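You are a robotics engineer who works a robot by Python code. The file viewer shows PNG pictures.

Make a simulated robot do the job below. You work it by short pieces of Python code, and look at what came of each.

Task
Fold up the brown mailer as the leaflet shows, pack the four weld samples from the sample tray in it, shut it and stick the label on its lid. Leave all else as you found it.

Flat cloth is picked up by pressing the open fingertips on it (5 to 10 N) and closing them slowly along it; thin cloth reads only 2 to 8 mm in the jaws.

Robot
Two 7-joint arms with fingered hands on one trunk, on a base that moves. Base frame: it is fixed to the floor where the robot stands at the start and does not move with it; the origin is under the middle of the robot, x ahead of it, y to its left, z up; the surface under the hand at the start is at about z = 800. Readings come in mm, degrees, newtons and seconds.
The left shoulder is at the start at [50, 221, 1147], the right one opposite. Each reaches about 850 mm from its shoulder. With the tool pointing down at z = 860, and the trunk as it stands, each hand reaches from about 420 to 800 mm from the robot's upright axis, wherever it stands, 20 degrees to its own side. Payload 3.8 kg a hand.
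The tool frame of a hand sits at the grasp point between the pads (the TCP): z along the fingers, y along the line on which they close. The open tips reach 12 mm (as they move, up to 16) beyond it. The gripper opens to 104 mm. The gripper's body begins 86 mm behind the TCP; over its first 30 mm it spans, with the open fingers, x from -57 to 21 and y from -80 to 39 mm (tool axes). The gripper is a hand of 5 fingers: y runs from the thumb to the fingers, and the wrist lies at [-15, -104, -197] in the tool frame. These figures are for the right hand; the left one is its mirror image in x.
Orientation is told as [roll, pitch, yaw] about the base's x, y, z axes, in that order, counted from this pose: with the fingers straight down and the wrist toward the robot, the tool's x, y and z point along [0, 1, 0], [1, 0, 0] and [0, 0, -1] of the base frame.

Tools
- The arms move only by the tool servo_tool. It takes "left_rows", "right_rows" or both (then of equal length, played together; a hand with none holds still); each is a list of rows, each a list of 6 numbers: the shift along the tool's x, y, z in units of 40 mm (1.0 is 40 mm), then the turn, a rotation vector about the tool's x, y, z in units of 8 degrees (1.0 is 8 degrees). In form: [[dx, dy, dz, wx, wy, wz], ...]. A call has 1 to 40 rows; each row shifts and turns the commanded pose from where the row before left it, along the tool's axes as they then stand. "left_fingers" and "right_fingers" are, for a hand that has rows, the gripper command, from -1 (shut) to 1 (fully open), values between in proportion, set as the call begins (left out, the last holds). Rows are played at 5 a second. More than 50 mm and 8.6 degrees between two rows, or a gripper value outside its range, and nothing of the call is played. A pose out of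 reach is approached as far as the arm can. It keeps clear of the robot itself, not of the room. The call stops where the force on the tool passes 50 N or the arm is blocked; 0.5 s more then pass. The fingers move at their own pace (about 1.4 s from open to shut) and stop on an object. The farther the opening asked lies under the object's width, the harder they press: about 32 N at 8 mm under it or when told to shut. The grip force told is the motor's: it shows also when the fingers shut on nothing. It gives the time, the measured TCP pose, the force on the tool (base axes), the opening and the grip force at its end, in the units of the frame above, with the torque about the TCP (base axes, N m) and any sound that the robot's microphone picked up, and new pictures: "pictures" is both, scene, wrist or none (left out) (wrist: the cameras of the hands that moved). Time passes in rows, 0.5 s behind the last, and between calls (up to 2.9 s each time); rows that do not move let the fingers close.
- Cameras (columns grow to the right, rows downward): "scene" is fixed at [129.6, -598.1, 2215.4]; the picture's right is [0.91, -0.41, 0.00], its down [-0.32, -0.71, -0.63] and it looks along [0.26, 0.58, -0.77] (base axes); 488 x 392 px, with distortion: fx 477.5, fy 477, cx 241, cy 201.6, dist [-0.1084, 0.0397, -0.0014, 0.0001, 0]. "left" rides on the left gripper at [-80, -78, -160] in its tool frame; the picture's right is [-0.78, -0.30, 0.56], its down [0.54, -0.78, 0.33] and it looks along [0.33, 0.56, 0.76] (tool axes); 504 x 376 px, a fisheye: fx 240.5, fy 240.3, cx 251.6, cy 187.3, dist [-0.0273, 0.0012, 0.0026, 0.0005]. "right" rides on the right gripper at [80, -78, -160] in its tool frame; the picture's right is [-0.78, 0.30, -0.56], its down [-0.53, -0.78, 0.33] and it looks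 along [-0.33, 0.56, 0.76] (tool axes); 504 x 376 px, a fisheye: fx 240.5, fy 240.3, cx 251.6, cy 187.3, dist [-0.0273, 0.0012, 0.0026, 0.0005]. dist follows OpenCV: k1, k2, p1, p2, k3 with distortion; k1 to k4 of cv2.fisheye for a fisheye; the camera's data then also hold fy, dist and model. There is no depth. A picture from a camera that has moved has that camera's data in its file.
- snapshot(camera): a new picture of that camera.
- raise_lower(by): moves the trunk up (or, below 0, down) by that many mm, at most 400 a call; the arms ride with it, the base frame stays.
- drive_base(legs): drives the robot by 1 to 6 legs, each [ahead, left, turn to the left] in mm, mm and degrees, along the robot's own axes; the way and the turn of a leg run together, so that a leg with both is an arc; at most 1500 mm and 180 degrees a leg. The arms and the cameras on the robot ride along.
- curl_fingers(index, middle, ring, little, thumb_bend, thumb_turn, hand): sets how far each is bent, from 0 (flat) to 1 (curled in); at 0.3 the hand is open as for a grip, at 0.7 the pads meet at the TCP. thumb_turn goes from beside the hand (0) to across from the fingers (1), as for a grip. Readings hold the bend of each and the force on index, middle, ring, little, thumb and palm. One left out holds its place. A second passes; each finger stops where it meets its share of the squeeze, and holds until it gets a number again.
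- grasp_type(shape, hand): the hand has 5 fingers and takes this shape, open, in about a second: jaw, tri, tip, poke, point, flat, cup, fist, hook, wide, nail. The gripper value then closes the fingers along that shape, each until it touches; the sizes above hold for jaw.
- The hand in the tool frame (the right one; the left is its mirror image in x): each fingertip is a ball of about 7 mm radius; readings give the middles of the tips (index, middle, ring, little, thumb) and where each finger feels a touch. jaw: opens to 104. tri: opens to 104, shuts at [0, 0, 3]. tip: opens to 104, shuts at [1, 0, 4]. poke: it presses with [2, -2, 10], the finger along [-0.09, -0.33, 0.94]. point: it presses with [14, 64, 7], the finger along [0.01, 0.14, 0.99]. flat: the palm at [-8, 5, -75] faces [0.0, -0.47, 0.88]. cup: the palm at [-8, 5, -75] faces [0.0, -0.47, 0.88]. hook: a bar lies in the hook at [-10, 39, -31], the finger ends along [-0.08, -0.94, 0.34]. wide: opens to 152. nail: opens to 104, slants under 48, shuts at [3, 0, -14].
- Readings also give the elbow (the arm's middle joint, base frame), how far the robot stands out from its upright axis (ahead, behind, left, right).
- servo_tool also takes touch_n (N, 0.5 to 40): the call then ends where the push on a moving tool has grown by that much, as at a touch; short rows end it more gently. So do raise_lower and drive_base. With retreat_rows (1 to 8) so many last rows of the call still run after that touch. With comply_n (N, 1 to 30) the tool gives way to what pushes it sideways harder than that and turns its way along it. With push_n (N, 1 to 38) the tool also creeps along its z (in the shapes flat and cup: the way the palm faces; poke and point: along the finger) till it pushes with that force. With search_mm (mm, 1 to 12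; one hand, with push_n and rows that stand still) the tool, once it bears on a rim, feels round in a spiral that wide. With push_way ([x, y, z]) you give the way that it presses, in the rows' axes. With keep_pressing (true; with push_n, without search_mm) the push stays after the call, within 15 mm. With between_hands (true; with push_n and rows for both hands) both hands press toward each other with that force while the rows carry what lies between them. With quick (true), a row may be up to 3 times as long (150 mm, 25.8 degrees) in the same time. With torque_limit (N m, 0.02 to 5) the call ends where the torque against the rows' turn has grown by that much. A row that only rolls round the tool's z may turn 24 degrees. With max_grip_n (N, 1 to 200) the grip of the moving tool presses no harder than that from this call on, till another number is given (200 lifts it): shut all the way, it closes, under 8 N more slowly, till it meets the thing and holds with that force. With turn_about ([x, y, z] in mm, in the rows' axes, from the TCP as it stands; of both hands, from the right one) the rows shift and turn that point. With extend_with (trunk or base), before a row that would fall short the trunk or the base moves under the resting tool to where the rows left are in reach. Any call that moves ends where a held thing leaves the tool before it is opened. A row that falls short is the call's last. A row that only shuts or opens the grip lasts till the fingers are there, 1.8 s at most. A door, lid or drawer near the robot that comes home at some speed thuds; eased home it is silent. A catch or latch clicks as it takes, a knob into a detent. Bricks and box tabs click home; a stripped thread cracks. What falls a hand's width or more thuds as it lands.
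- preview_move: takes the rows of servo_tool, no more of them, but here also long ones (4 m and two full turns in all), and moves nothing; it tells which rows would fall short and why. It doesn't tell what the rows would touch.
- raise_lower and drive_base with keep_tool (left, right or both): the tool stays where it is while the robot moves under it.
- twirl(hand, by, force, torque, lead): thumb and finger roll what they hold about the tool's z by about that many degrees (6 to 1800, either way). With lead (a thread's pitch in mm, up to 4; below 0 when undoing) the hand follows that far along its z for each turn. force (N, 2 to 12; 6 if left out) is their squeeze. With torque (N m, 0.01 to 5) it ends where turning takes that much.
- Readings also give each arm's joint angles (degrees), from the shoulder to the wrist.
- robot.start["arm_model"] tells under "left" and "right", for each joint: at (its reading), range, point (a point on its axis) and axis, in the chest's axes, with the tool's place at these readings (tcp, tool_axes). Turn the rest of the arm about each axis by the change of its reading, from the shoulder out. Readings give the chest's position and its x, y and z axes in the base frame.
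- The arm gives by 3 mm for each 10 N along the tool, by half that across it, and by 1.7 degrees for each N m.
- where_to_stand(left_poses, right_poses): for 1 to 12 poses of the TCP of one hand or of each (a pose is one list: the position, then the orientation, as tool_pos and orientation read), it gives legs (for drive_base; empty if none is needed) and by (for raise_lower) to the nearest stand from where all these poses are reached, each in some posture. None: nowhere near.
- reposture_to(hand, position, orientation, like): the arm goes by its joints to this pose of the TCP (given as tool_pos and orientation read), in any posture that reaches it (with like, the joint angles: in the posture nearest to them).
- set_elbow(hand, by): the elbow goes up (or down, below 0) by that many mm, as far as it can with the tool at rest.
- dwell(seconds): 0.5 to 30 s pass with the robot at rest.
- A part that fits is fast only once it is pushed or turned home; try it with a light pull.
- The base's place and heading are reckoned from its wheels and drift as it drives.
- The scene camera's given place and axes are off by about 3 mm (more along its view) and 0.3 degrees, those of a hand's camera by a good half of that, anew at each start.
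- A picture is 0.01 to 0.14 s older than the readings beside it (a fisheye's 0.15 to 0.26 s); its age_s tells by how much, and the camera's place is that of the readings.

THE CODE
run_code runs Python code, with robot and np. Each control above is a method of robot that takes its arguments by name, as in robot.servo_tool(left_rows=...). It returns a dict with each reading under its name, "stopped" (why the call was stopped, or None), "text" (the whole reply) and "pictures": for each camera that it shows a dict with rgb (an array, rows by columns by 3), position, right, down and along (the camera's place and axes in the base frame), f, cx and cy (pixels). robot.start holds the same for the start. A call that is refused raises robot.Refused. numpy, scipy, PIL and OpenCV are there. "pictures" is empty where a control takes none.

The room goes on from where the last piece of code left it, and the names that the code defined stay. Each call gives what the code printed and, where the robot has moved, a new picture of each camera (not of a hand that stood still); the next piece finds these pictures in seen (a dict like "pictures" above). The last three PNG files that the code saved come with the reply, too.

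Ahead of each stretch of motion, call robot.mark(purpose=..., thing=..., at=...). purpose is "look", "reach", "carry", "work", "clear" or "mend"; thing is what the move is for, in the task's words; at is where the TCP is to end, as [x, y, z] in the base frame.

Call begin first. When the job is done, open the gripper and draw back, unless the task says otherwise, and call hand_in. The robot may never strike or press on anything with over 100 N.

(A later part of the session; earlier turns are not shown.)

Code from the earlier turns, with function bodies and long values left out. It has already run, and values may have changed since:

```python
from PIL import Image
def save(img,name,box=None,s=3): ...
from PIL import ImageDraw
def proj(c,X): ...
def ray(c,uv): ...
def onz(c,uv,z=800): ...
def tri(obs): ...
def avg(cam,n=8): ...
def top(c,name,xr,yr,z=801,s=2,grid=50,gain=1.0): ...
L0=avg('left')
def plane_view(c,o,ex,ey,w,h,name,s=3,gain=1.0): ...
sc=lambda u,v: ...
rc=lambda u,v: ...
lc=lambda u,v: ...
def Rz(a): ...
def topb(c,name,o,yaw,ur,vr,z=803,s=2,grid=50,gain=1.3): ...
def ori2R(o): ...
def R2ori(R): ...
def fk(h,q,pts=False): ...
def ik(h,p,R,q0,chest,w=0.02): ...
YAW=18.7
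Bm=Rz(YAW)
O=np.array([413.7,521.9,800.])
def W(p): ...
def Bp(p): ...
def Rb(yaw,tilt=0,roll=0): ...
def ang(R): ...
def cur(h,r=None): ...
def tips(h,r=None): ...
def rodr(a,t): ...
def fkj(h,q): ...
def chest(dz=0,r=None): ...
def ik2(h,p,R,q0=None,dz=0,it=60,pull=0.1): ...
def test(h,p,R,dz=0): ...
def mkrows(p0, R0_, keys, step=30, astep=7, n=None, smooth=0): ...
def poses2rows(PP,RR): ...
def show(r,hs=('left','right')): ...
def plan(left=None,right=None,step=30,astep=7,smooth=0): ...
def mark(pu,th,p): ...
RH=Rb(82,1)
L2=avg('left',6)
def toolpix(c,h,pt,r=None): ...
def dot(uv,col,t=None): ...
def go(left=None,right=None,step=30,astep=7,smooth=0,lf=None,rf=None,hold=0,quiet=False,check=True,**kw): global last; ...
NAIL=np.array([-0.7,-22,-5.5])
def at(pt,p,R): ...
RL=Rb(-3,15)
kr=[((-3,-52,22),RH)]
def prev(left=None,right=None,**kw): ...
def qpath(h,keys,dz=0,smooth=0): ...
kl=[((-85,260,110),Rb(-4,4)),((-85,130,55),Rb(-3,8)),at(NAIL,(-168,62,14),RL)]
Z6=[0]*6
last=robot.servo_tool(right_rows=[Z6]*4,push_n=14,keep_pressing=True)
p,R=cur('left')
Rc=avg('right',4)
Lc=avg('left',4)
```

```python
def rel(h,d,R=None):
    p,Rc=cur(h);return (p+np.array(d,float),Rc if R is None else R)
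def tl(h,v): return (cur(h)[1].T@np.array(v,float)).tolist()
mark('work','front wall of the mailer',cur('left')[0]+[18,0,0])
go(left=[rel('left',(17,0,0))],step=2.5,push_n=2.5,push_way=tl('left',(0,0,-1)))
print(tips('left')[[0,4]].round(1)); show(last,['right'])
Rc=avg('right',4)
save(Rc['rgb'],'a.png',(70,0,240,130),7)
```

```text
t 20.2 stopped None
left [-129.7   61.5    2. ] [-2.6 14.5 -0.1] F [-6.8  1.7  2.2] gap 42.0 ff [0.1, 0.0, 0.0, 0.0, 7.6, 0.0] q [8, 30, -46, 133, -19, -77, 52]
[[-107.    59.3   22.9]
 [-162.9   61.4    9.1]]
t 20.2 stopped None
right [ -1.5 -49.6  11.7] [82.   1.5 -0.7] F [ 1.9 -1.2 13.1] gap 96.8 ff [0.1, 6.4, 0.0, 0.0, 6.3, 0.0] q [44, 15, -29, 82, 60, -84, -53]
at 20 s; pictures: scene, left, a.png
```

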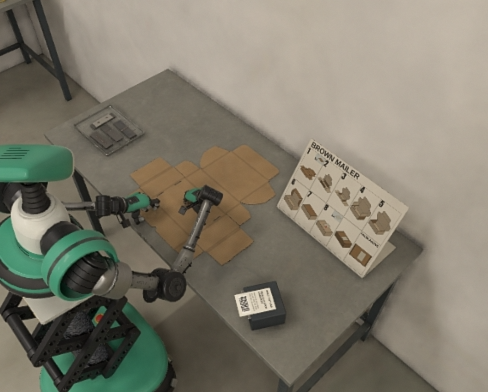

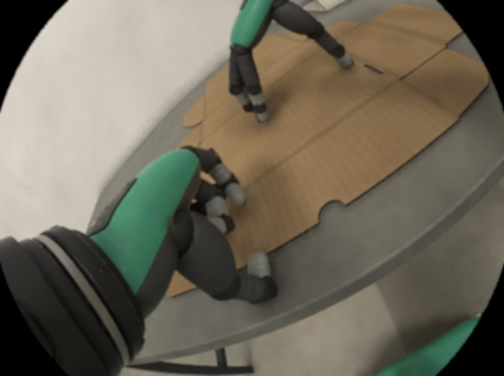

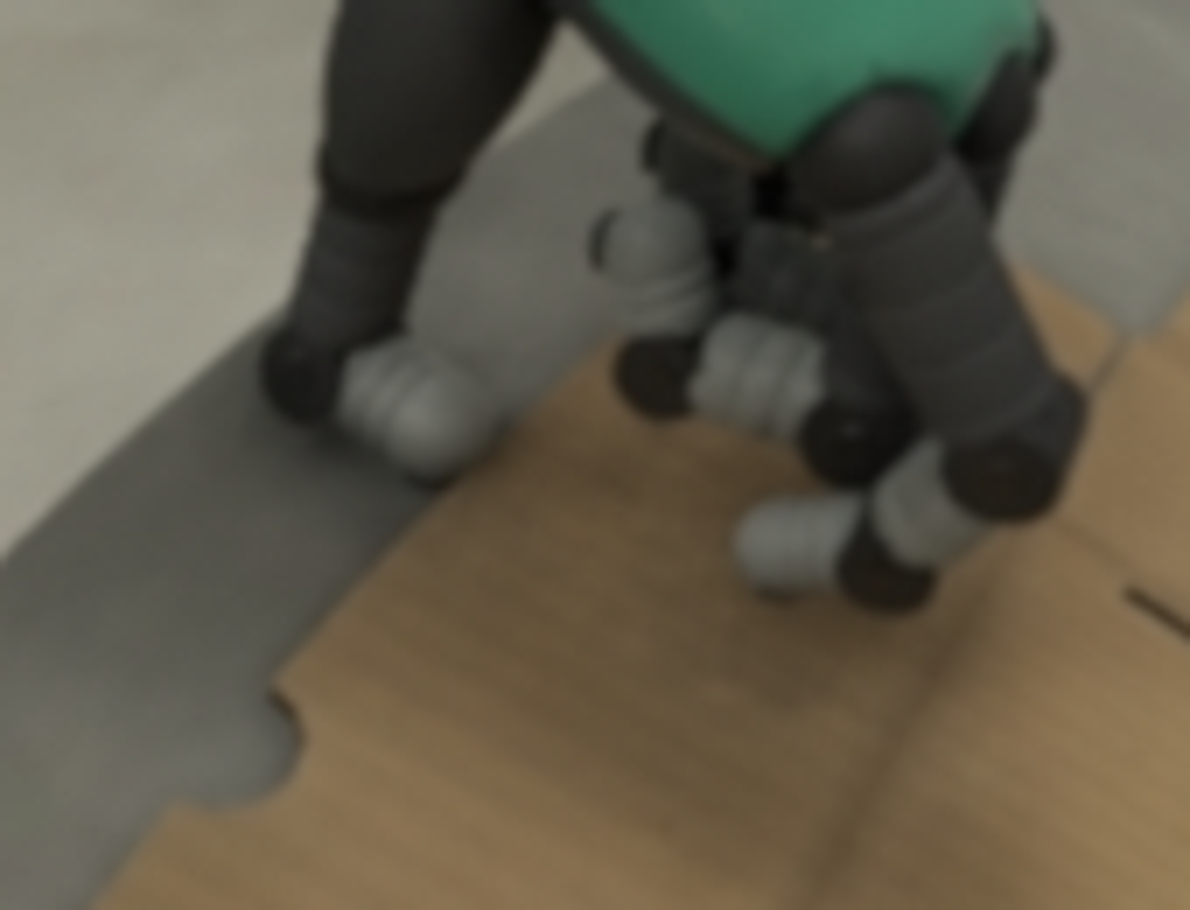

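```python
p0,R0c=cur('left')
ks=[(p0+[78*(1-np.cos(a))+a*2,0,78*np.sin(a)],R0c) for a in np.radians([4,8,12,16,20])]
mark('work','front wall of the mailer',ks[-1][0])
go(left=ks,step=5,hold=3)
print(tips('left')[[0,4]].round(1)); show(last,['right'])
Rc=avg('right',4)
save(Rc['rgb'],'a.png',(0,0,300,376),3)
```

```text
t 23.3 stopped None
left [-122.9   61.8   26.8] [-2.8 15.1 -0.1] F [0.3 0.1 0.4] gap 42.0 ff [0.0, 0.1, 0.1, 0.1, 0.1, 0.0] q [11, 29, -44, 135, -17, -81, 50]
  ! left_mean force: [0.07, -0.03, 0.14]
  ! right_mean force: [1.35, -1.1, 14.97]
[[-100.4   59.5   47.9]
 [-153.4   62.2   34.9]]
t 23.3 stopped None
right [ -0.2 -48.8  12.5] [82.   1.7 -0.7] F [ 1.5 -1.7 14.6] gap 94.8 ff [0.1, 8.1, 0.1, 0.0, 6.7, 0.0] q [44, 15, -29, 82, 61, -84, -53]
  ! left_mean force: [0.07, -0.03, 0.14]
  ! right_mean force: [1.35, -1.1, 14.97]
at 23 s; pictures: scene, left, a.png
```

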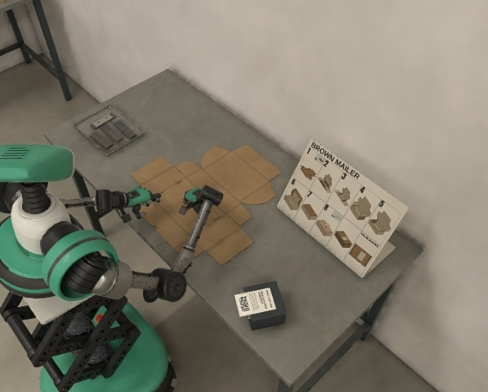

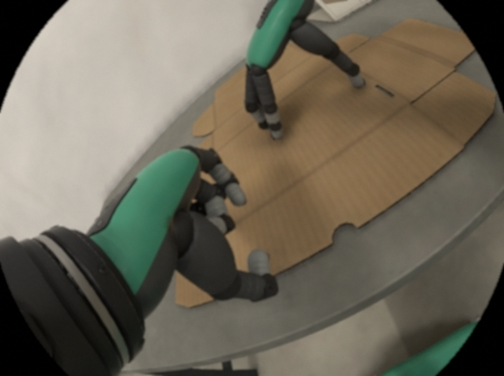

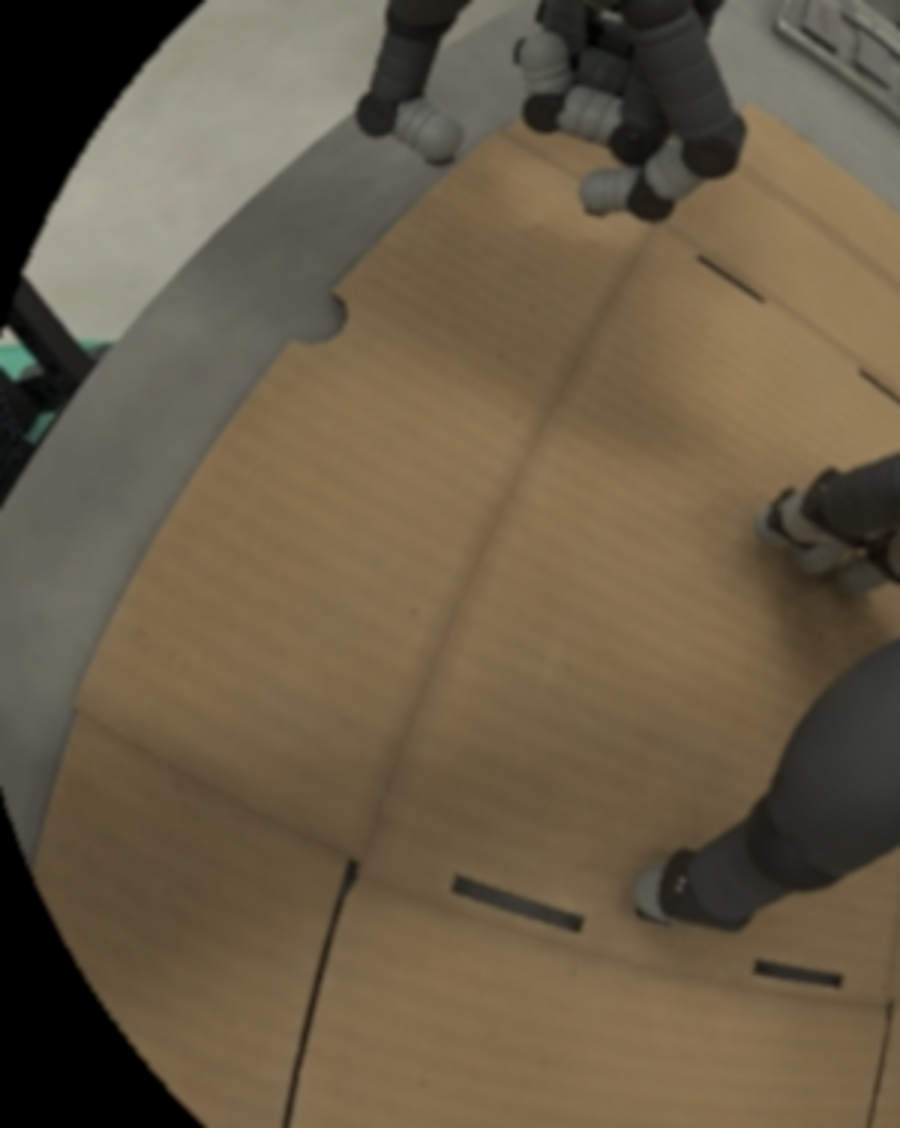

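```python
def hinge(p,a,deg):
    T=np.eye(4);R=rodr(np.array(a,float),np.radians(deg));p=np.array(p,float);T[:3,:3]=R;T[:3,3]=p-R@p;return T
def panels(s):
    g=lambda k:s.get(k,0)
    T0=np.eye(4);T0[:3,:3]=Rz(g('yaw'));T0[:3,3]=[g('u'),g('v'),1.5+g('z')]
    P={}
    def add(n,T,pts): P[n]=(np.c_[np.array(pts,float),np.zeros(len(pts)),np.ones(len(pts))]@T.T)[:,:3]
    add('base',T0,[(-81,-125),(81,-125),(81,125),(-81,125)])
    Tf=T0@hinge((-81,0,0),(0,1,0),g('F'));Tb=T0@hinge((81,0,0),(0,-1,0),g('B'))
    add('F',Tf,[(-81,-121),(-159,-121),(-159,-10),(-149,0),(-159,10),(-159,121),(-81,121)])
    add('B',Tb,[(81,-121),(159,-121),(159,121),(81,121)])
    Tl=Tb@hinge((159,0,0),(0,-1,0),g('L'));add('L',Tl,[(159,-114),(318,-114),(318,114),(159,114)])
    Tt=Tl@hinge((318,0,0),(0,-1,0),g('T'));add('T',Tt,[(318,-111),(372,-110),(385,-104),(390,-92),(390,92),(385,104),(372,110),(318,111)])
    for n,sg in (('l',1),('r',-1)):
        m=lambda pts:[(a,b*sg) for a,b in pts]
        add('EF'+n,Tf@hinge((0,121*sg,0),(sg,0,0),g('EF'+n)),m([(-84,121),(-84,199),(-142,199),(-154,175),(-157,121)]))
        add('EB'+n,Tb@hinge((0,121*sg,0),(sg,0,0),g('EB'+n)),m([(84,121),(84,199),(142,199),(154,175),(157,121)]))
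        add('D'+n,Tl@hinge((0,114*sg,0),(sg,0,0),g('D'+n)),m([(161,114),(165,130),(177,148),(198,167),(227,184),(287,184),(311,114)]))
        To=T0@hinge((0,125*sg,0),(sg,0,0),g('S'+n));add('S'+n,To,m([(-82,125),(-82,202),(82,202),(82,125)]))
        Ts=To@hinge((0,202*sg,0),(sg,0,0),g('I'+n)/2);add('st'+n,Ts,m([(-79,202),(-79,211),(79,211),(79,202)]))
        Ti=Ts@hinge((0,211*sg,0),(sg,0,0),g('I'+n)/2);add('I'+n,Ti,m([(-79,211),(-76,286),(76,286),(79,211)]))
        for k,c in enumerate((43.5,-43.5)): add('slot%s%d'%(n,k),T0,m([(c-16.5,117),(c-16.5,121),(c+16.5,121),(c+16.5,117)]))
    return P
SOFF=Bm@np.array([-8.5,-1.5,0])
def pj(c,X):
    X=O+np.asarray(X,float)@Bm.T
    if c['model']!='fisheye': X=X+SOFF
    return proj(c,X)
def overlay(c,s,name,box=None,sc=3,gain=1.3,only=None,pts=None):
    box=box or (0,0,c['rgb'].shape[1],c['rgb'].shape[0])
    I=Image.fromarray(np.clip(c['rgb']*gain,0,255).astype(np.uint8)).crop(box).resize((int((box[2]-box[0])*sc),int((box[3]-box[1])*sc)),Image.BICUBIC);D=ImageDraw.Draw(I)
    if s is not None:
      for n,Pn in panels(s).items():
        if only and n not in only: continue
        for a,b in zip(Pn,np.roll(Pn,-1,0)):
            k=max(2,int(np.linalg.norm(b-a)/5));X=a+np.linspace(0,1,k)[:,None]*(b-a)
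            uv=(pj(c,X)-box[:2]+.5)*sc
            for x,y in uv: D.ellipse([x-1,y-1,x+1,y+1],fill=(0,255,255))
    if pts is not None:
        for x,y in (pj(c,np.array(pts))-box[:2]+.5)*sc: D.ellipse([x-3,y-3,x+3,y+3],fill=(255,0,0))
    I.save(name)
Lc=avg('left',4);Sc=avg('scene',4)
topb(Lc,'a.png',O,YAW,(-220,100),(-250,150),s=3);
topb(Rc,'b.png',O,YAW,(-220,200),(-200,300),s=3);
topb(Sc,'c.png',O+SOFF,YAW,(-220,420),(-320,320),s=2);
```

```text
at 26 s; pictures: a.png, b.png, c.png
```

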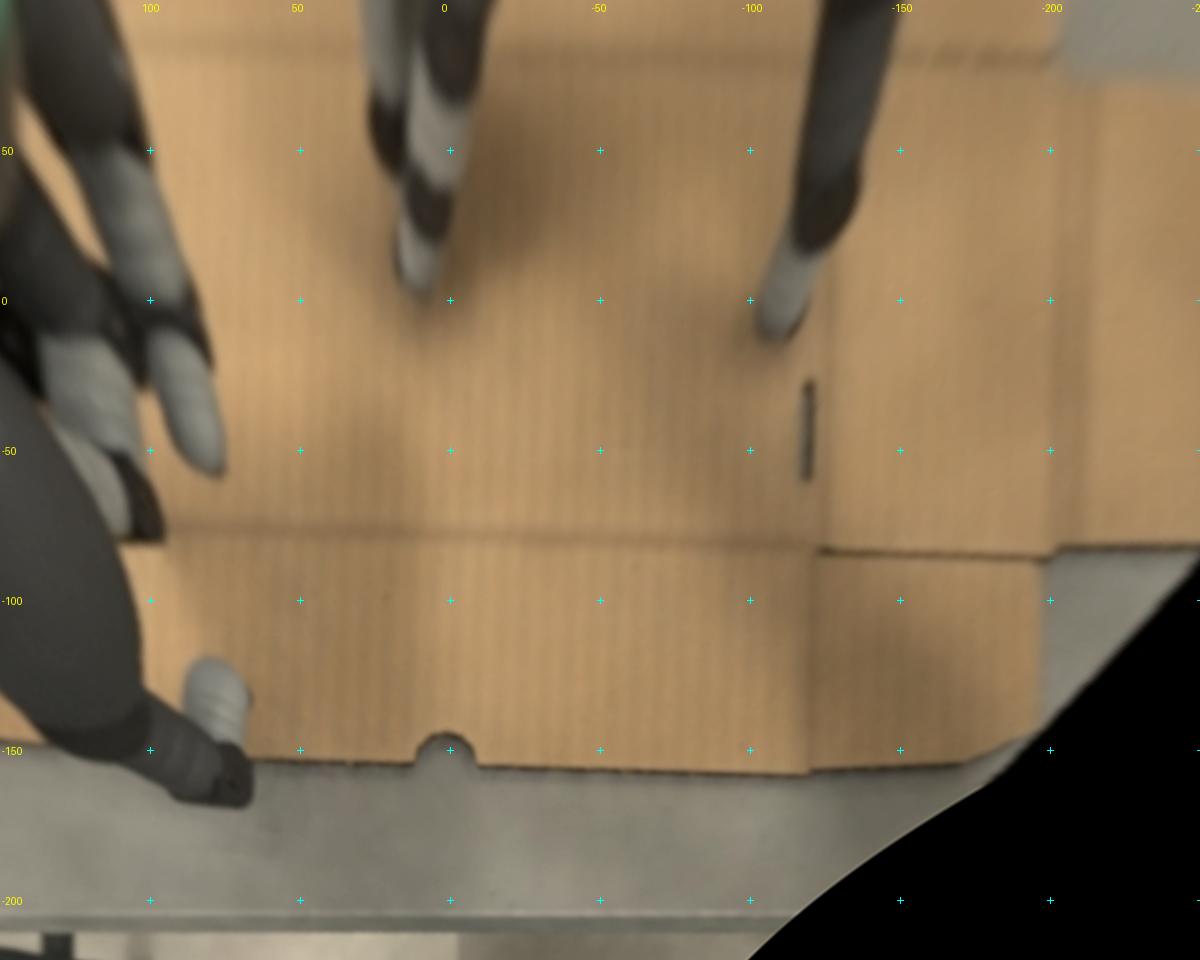

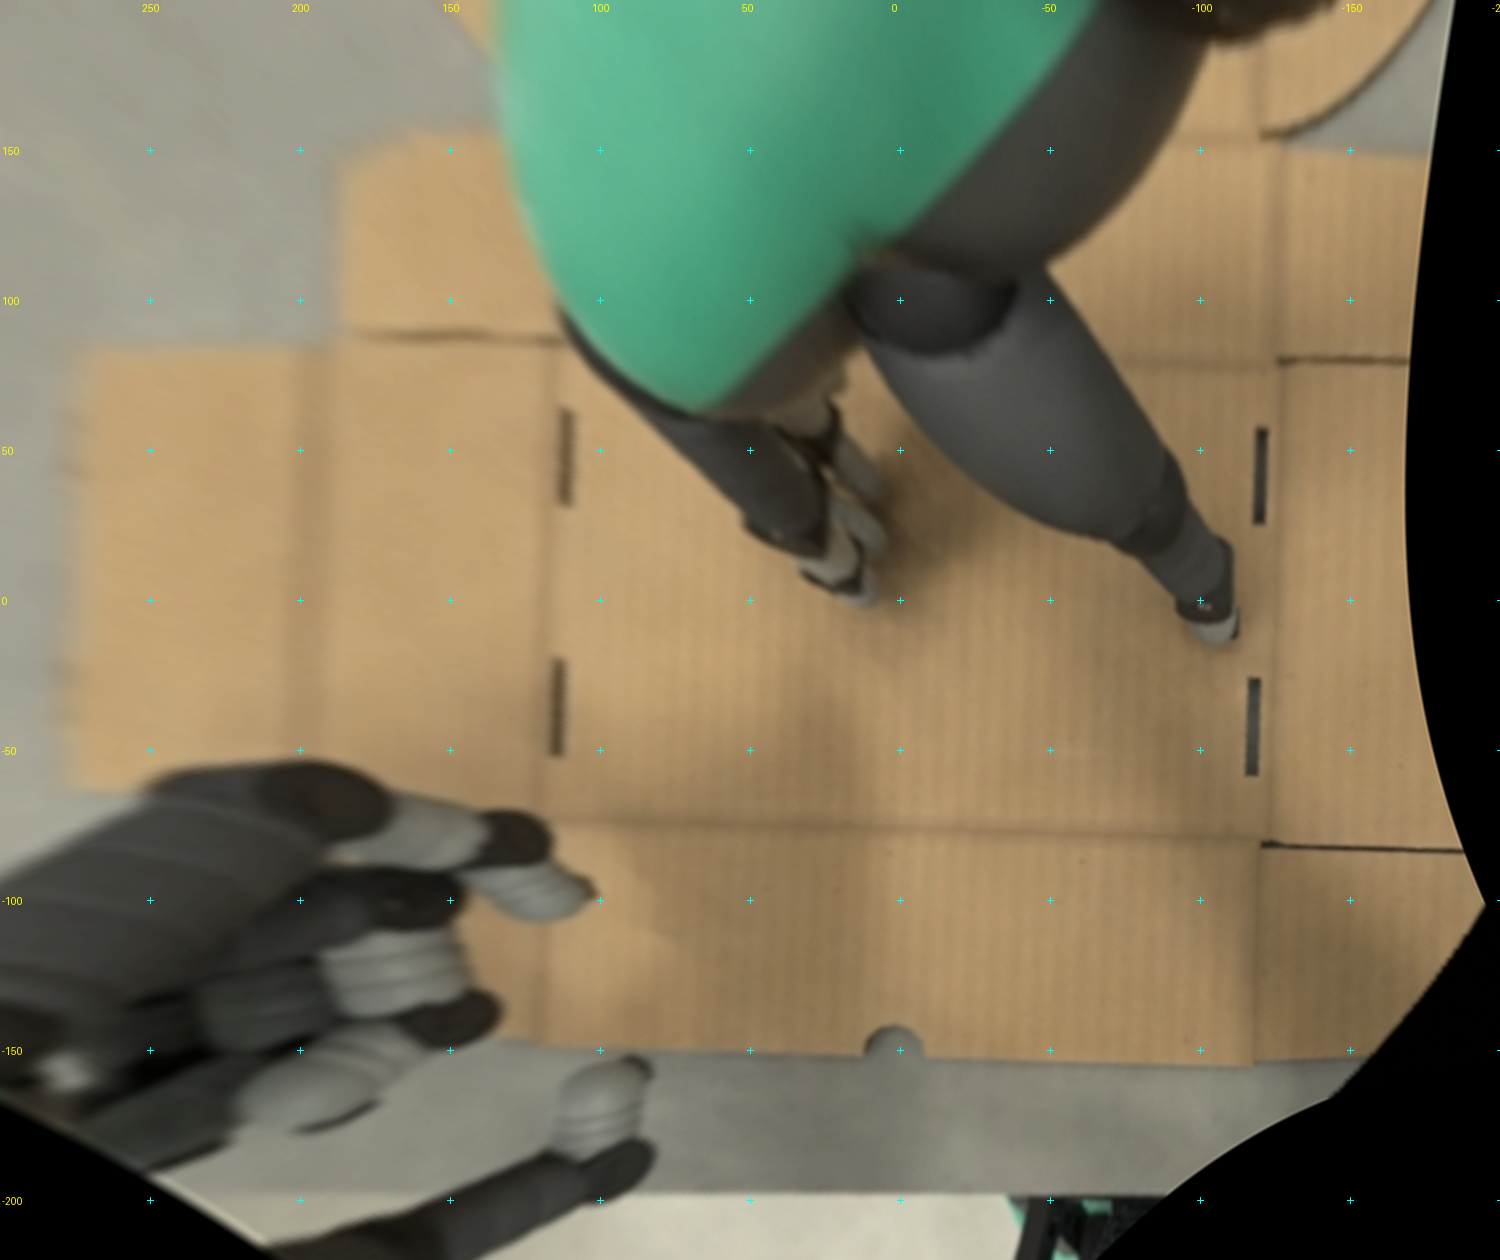

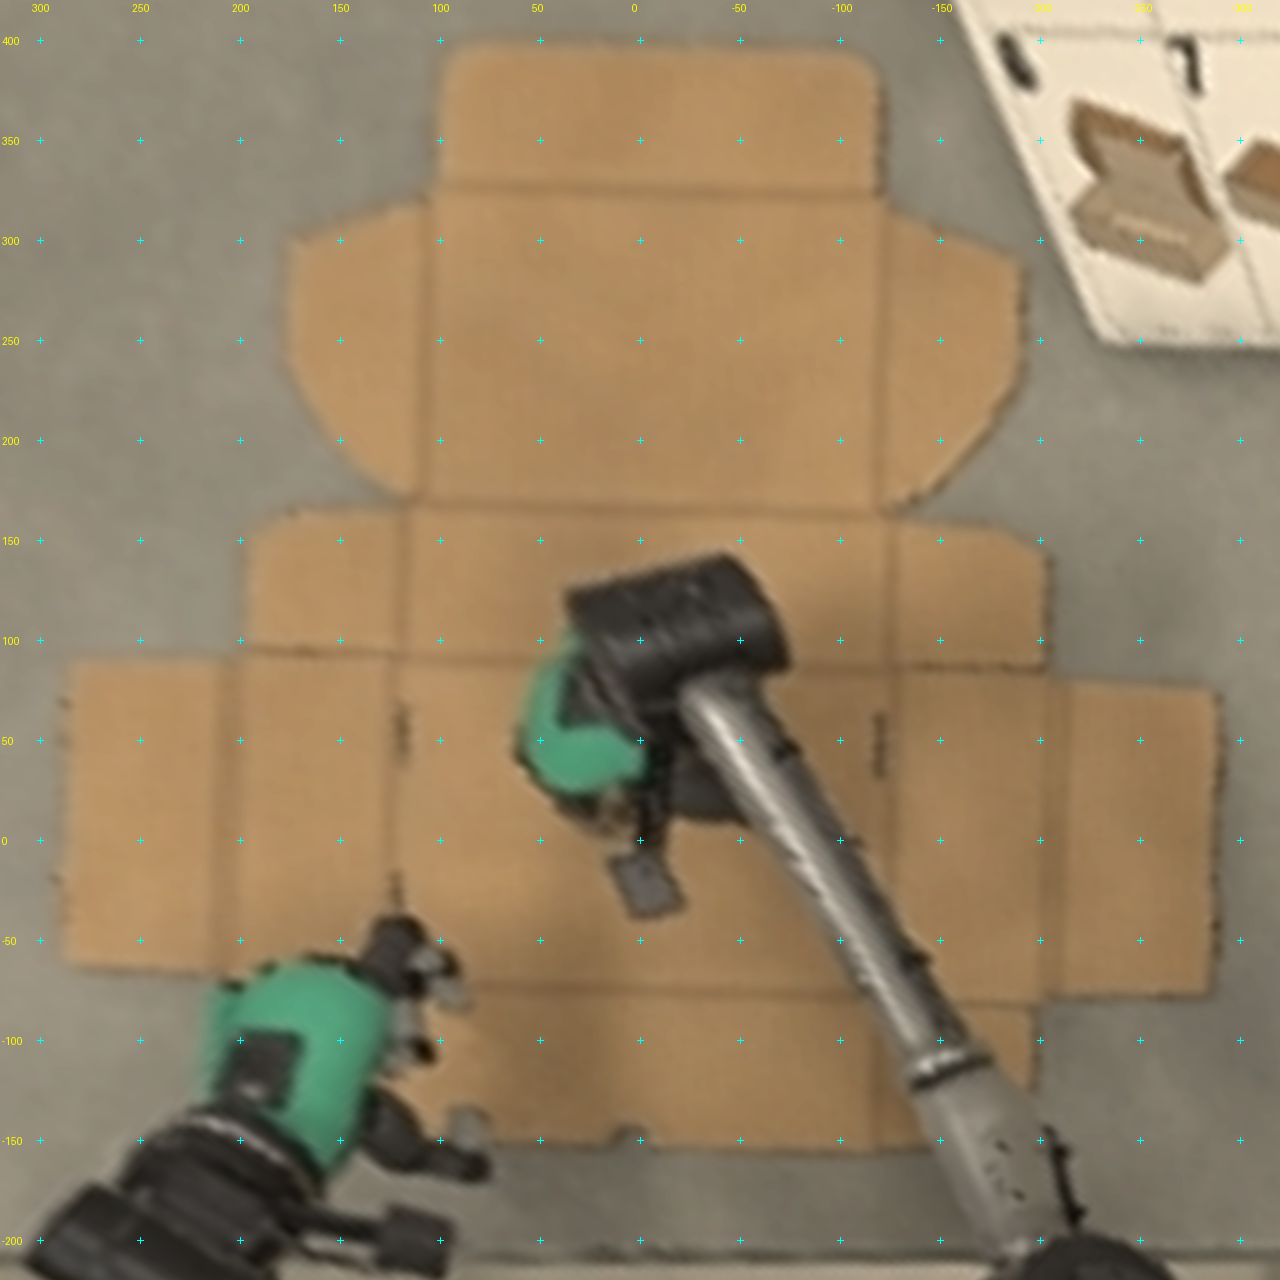

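```python
def toolray(c,h,uv,x,r):
    p=np.array(r[h+'_tool_pos']);R=ori2R(r[h+'_orientation']);o=R.T@(c['position']-p);d=R.T@ray(c,uv);return o+d*(x-o[0])/d[0]
print(toolray(L0,'left',(150+885/7-.43,130+1110/7-.43),-9,robot.start))
print(toolray(L0,'left',(150+930/7-.43,130+1175/7-.43),0,robot.start))
print(toolray(L2,'left',(160+865/8-.44,130+1237/8-.44),-9,{'left_tool_pos':W([-134,307,159.6]),'left_orientation':R2ori(Bm@Rb(-4.7,6.4,-.4))}))
print(last['right_fingertips'],last['right_bend'])
save(Lc['rgb'],'a.png',(220,0,400,160),7)
```

```text
[ -9.         -50.40631174 -18.40172296]
[  0.         -55.08199123   4.16991045]
[ -9.         -48.61032483 -27.61906608]
[[5.5, 57.9, 2.8], [-11.4, 60.4, 4.4], [-28.3, 59.7, 0.4], [-43.2, 57.1, -19.0], [0.0, -59.3, 1.5]] [0.3, 0.3, 0.3, 0.3, 0.38, 0.97]
at 26 s; pictures: a.png
```

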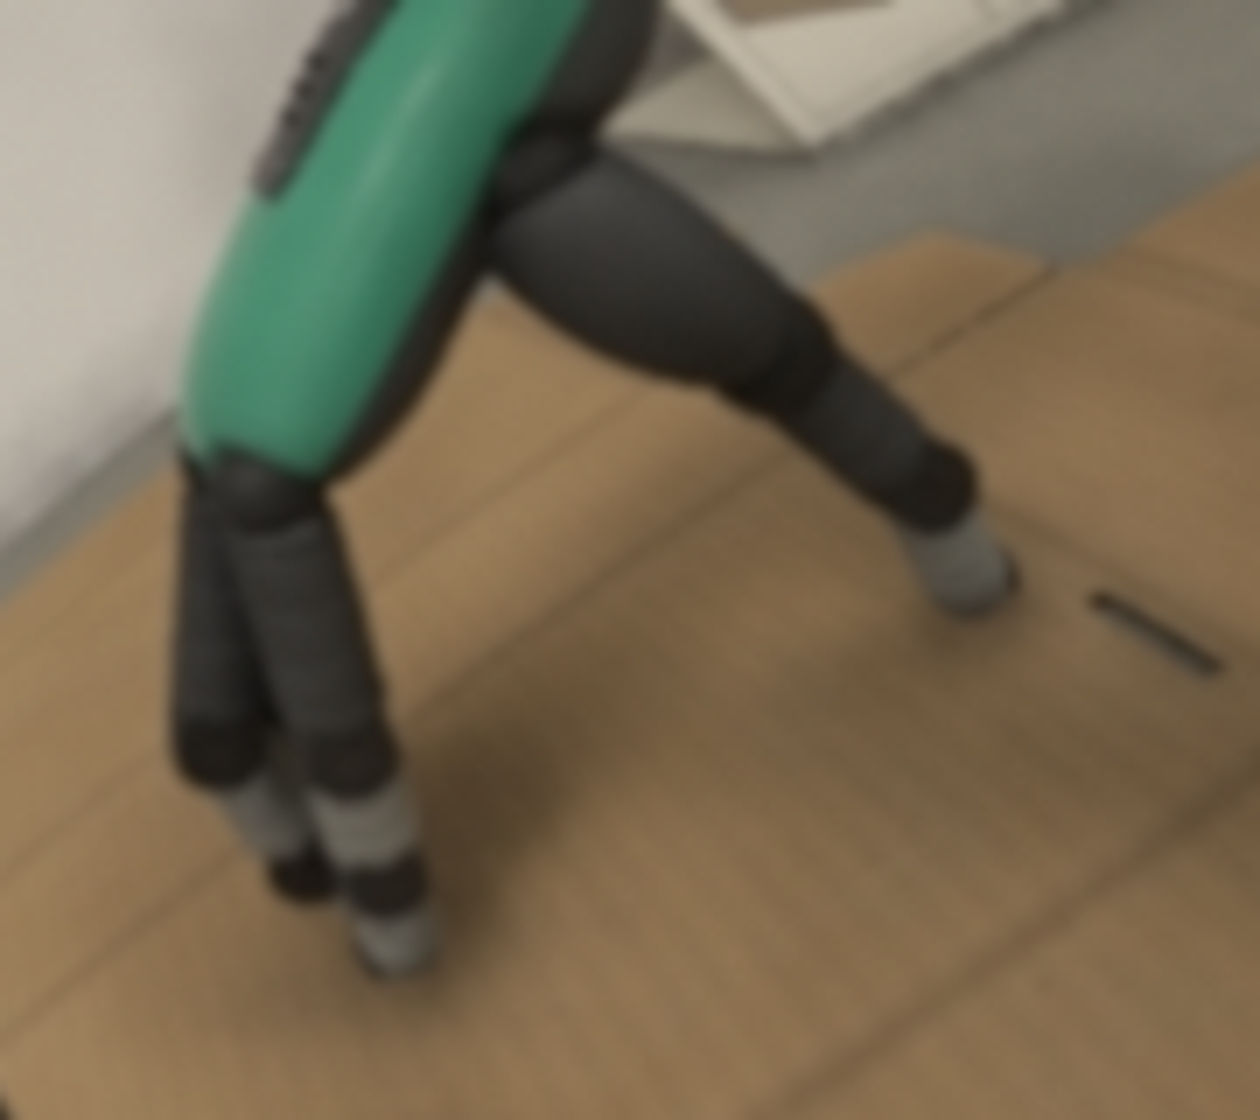

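```python
TH=np.array([-0.1,-59.7,1.5])
RL=Rb(-2,10)
mark('mend','front wall of the mailer',at(TH,(-160,36,8),RL)[0])
go(left=[rel('left',(0,-10,6)),at(TH,(-167,36,17),RL)],step=6,lf=1)
print(tips('left')[[0,4]].round(1),last['left_fingertips'][4])
go(left=[at(TH,(-165,36,4),RL)],step=2.5,touch_n=2)
print(tips('left')[[0,4]].round(1))
go(left=[rel('left',(10,0,0))],step=1.2,touch_n=4.5)
print(tips('left')[[0,4]].round(1)); show(last,['right'])
Rc=avg('right',1)
save(Rc['rgb'],'a.png',(40,0,240,150),6)
```

```text
t 27.5 stopped None
left [-107.7   33.    28.8] [-2.3 10.   0.1] F [ 0.8 -0.1  0.2] gap 92.0 ff [0.0, 0.1, 0.0, 0.1, 0.0, 0.0] q [17, 20, -45, 128, -13, -88, 46]
[[ -50.5   29.7   36.6]
 [-166.5   35.3   17. ]] [0.0, -60.0, 1.4]
t 29.4 stopped stopped in row 6 (left hand): the force on the tool changed by as much as was asked; the commanded pose now lies on the row's line, as far along as the tool got
left [-108.1   33.    18.3] [-1.9  9.9  0.3] F [-0.4 -1.5  1.7] gap 91.0 ff [0.0, 0.0, 0.0, 0.0, 1.5, 0.0] q [16, 20, -45, 127, -14, -86, 46]
[[ -50.9   30.1   26. ]
 [-167.    35.     6.6]]
t 32.2 stopped stopped in row 9 (left hand): the force on the tool changed by as much as was asked; the commanded pose now lies on the row's line, as far along as the tool got
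left [-99.5  33.3  20.8] [-1.9  9.7 -0.1] F [-1.7  0.3  2.4] gap 86.8 ff [0.1, 0.1, 0.0, 0.1, 2.5, 0.1] q [17, 20, -44, 126, -13, -86, 46]
[[ -42.2   30.3   28.3]
 [-155.8   35.    10.5]]
t 32.2 stopped stopped in row 9 (left hand): the force on the tool changed by as much as was asked; the commanded pose now lies on the row's line, as far along as the tool got
right [ -0.2 -48.5  13.6] [81.9  1.9 -0.7] F [ 1.2 -0.7 14.8] gap 94.7 ff [0.0, 7.9, 0.1, 0.0, 6.5, 0.0] q [44, 15, -28, 82, 60, -84, -53]
at 32 s; pictures: scene, left, a.png
```

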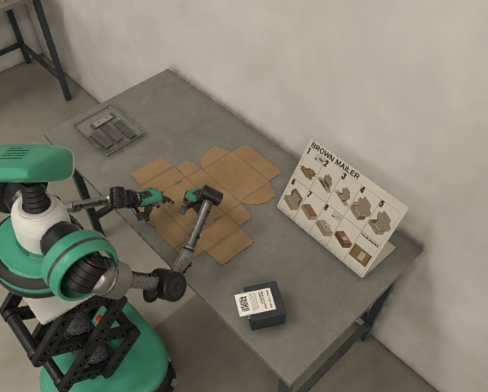

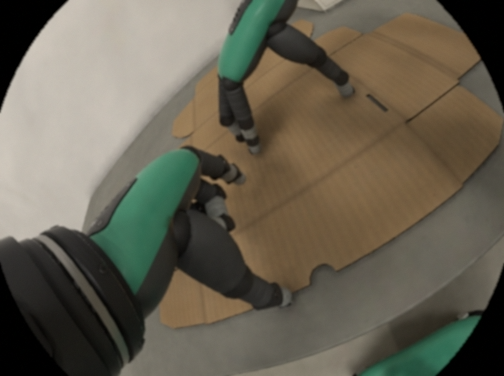

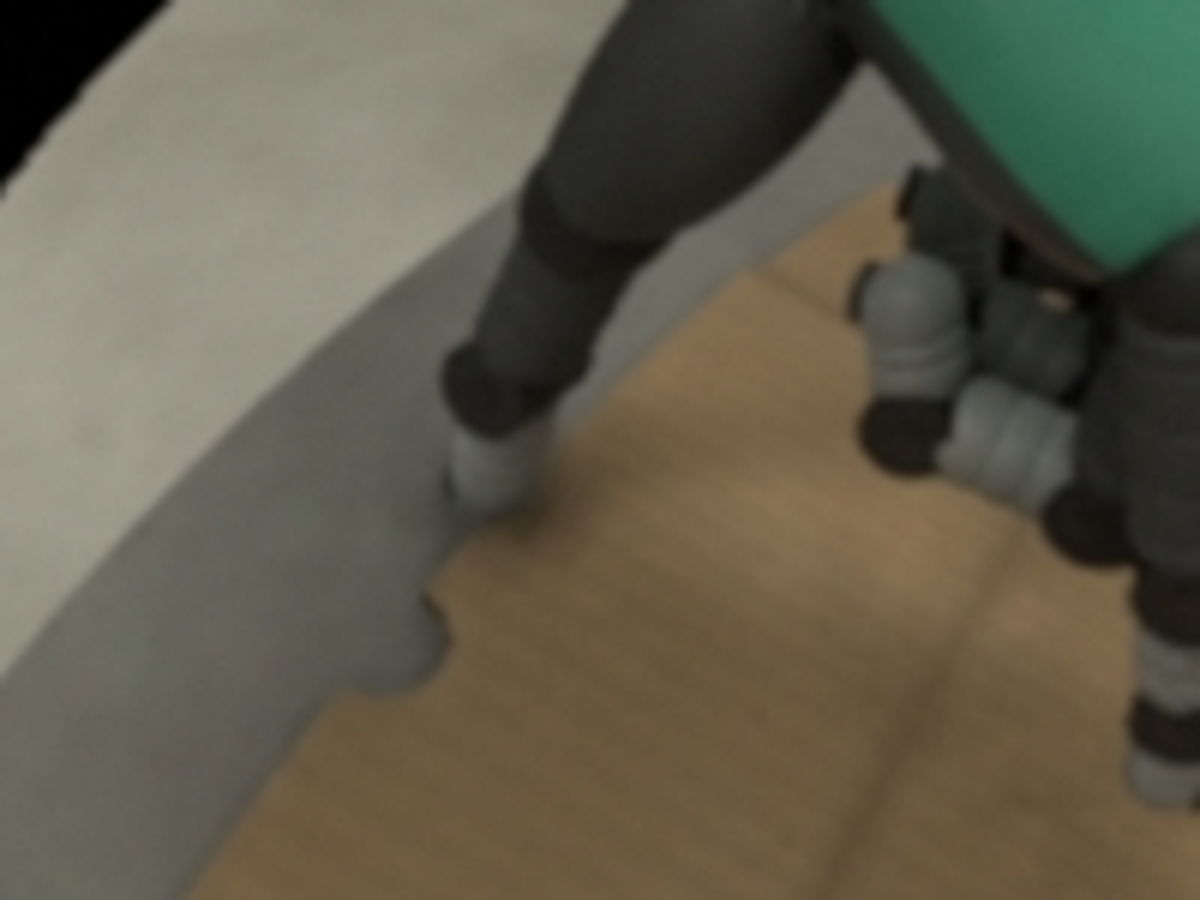

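```python
mark('mend','front wall of the mailer',cur('left')[0]+[-2,0,-3])
go(left=[rel('left',(-8,0,0))],step=2.5,hold=3,push_n=2.5,push_way=tl('left',(0,0,-1)))
print(tips('left')[[0,4]].round(1))
go(left=[rel('left',(8,0,0))],step=1.6,hold=1,push_n=2.5,push_way=tl('left',(0,0,-1)))
print(tips('left')[[0,4]].round(1),last['left_bend']); show(last,['right'])
Rc=avg('right',1)
save(Rc['rgb'],'a.png',(40,0,240,150),6)
```

```text
t 34.1 stopped None
left [-107.3   33.6   18.1] [-1.9  9.8 -0.1] F [0.6 0.3 2. ] gap 90.2 ff [0.0, 0.0, 0.0, 0.1, 2.4, 0.0] q [16, 20, -45, 127, -14, -86, 46]
  ! left_mean force: [0.5, 0.58, 1.78]
  ! right_mean force: [1.05, -0.1, 14.24]
[[ -50.    30.7   25.7]
 [-165.3   35.6    7.2]]
t 35.9 stopped None
left [-98.8  34.2  16.4] [-1.9  9.8 -0.1] F [-2.1  0.2  2.8] gap 92.0 ff [0.0, 0.0, 0.1, 0.0, 3.6, 0.0] q [17, 20, -44, 126, -13, -85, 46]
[[ -41.5   31.3   24. ]
 [-158.    33.5    6.6]] [0.31, 0.93, 0.95, 0.96, 0.33, 1.0]
t 35.9 stopped None
right [ -0.3 -48.7  13.3] [82.1  1.5 -0.6] F [ 0.9 -1.5 13.6] gap 94.2 ff [0.0, 6.6, 0.0, 0.1, 7.0, 0.0] q [44, 15, -29, 82, 60, -84, -53]
at 36 s; pictures: scene, left, a.png
```

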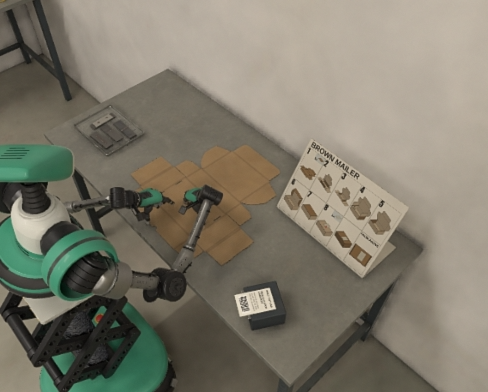

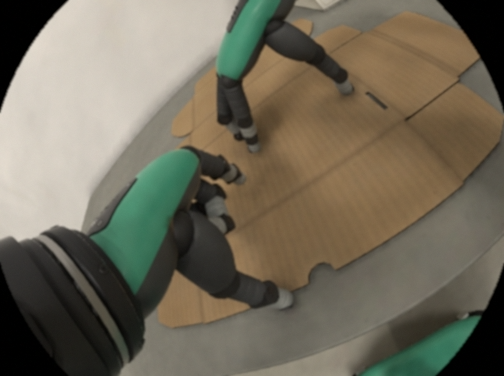

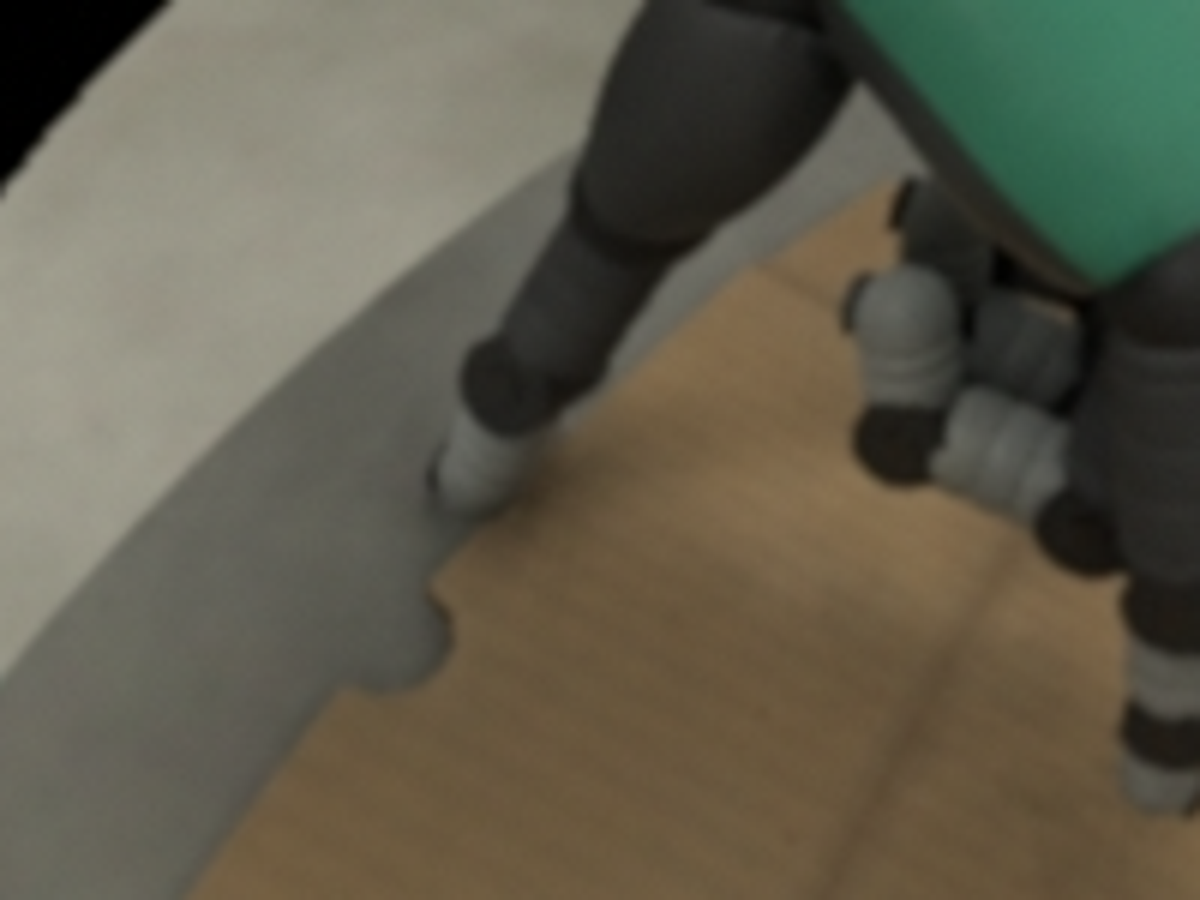

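```python
p0,R0c=cur('left');th=np.array(last['left_fingertips'][4]);c0=p0+R0c@th
def tiltR(R,d,yaw=0):  # lean further about the horizontal axis across heading yaw
    return Rz(yaw)@rodr(np.array([0,-1.,0]),np.radians(d))@Rz(-yaw)@R
ks=[at(th,c0+[2.5,0,0],R0c)+(1.3,)]+[at(th,c0+[2.5+d*0.01,0,max(0,d-20)*0.12],tiltR(R0c,d)) for d in range(4,37,4)]
mark('work','front wall of the mailer',ks[-1][0])
go(left=ks,astep=4,hold=3)
print(tips('left')[[0,4]].round(1),last['left_bend']); show(last,['right'])
Rc=avg('right',1)
save(Rc['rgb'],'a.png',(0,0,240,250),5)
```

```text
t 39.2 stopped None
left [-113.7   33.9   52.3] [-2.5 45.5  1.5] F [-3.2  0.1  2.3] gap 91.6 ff [0.0, 0.1, 0.0, 0.0, 5.1, 0.0] q [6, 30, -57, 128, -62, -65, 73]
  ! left_mean force: [-2.87, -0.67, 3.1]
  ! right_mean force: [2.0, -0.44, 14.12]
[[ -71.7   31.1   91.9]
 [-154.7   33.1   10. ]] [0.31, 0.93, 0.95, 0.96, 0.34, 1.0]
t 39.2 stopped None
right [  0.1 -49.1  13.5] [82.1  1.6 -0.8] F [ 2.1 -0.5 14.7] gap 94.1 ff [0.0, 6.9, 0.0, 0.0, 7.4, 0.1] q [44, 15, -29, 82, 60, -84, -53]
  ! left_mean force: [-2.87, -0.67, 3.1]
  ! right_mean force: [2.0, -0.44, 14.12]
at 39 s; pictures: scene, left, a.png
```

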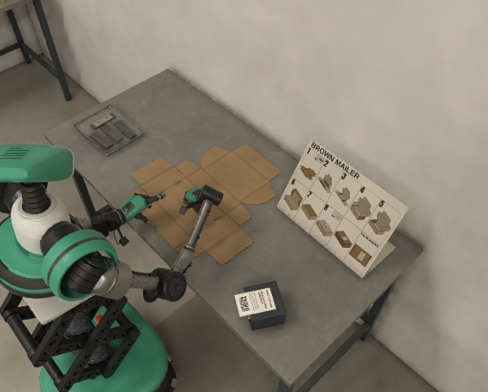

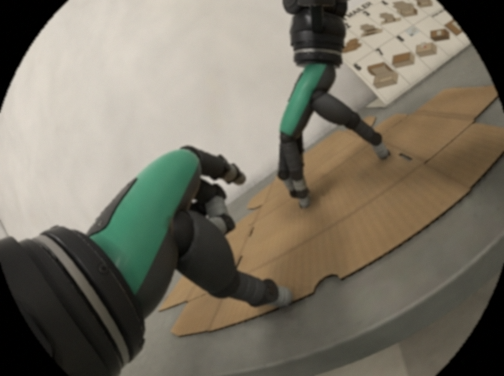

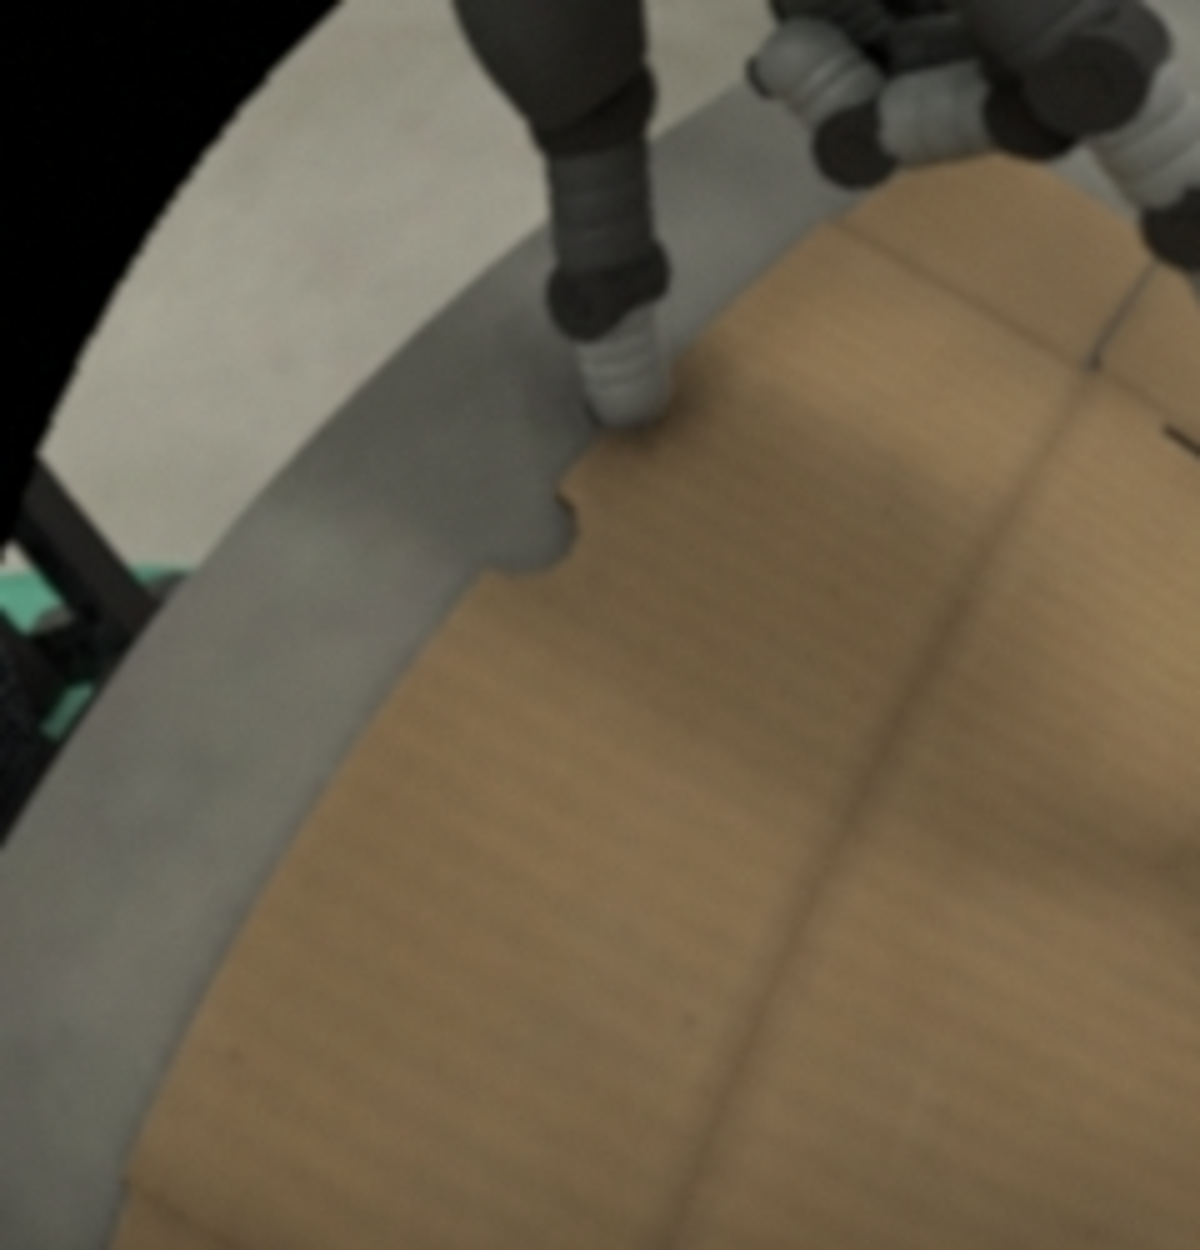

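```python
mark('work','draw the mailer to the table edge',cur('right')[0]+[-100,0,0])
last=robot.drive_base(legs=[[-100,0,0]]);show(last)
Rc=avg('right',1);Lc=avg('left',1);Sc=avg('scene',2)
topb(Sc,'a.png',O+SOFF,YAW,(-320,420),(-320,320),s=1.5);
topb(Rc,'b.png',O,YAW,(-320,100),(-200,300),s=2.5);
```

```text
t 41.1 stopped None
left [-212.3   34.7   51.8] [-2.7 46.   1.7] F [-0.3 -0.1  0.2] gap 91.0 ff [0.0, 0.0, 0.0, 0.1, 0.0, 0.1] q [6, 30, -57, 128, -63, -65, 74]
right [-102.7  -48.9   12.7] [81.9  1.8 -0.7] F [-2.  -1.2 15.8] gap 94.2 ff [0.1, 9.2, 0.0, 0.1, 6.6, 0.0] q [44, 15, -29, 82, 61, -84, -53]
at 41 s; pictures: scene, right, left, a.png, b.png
```

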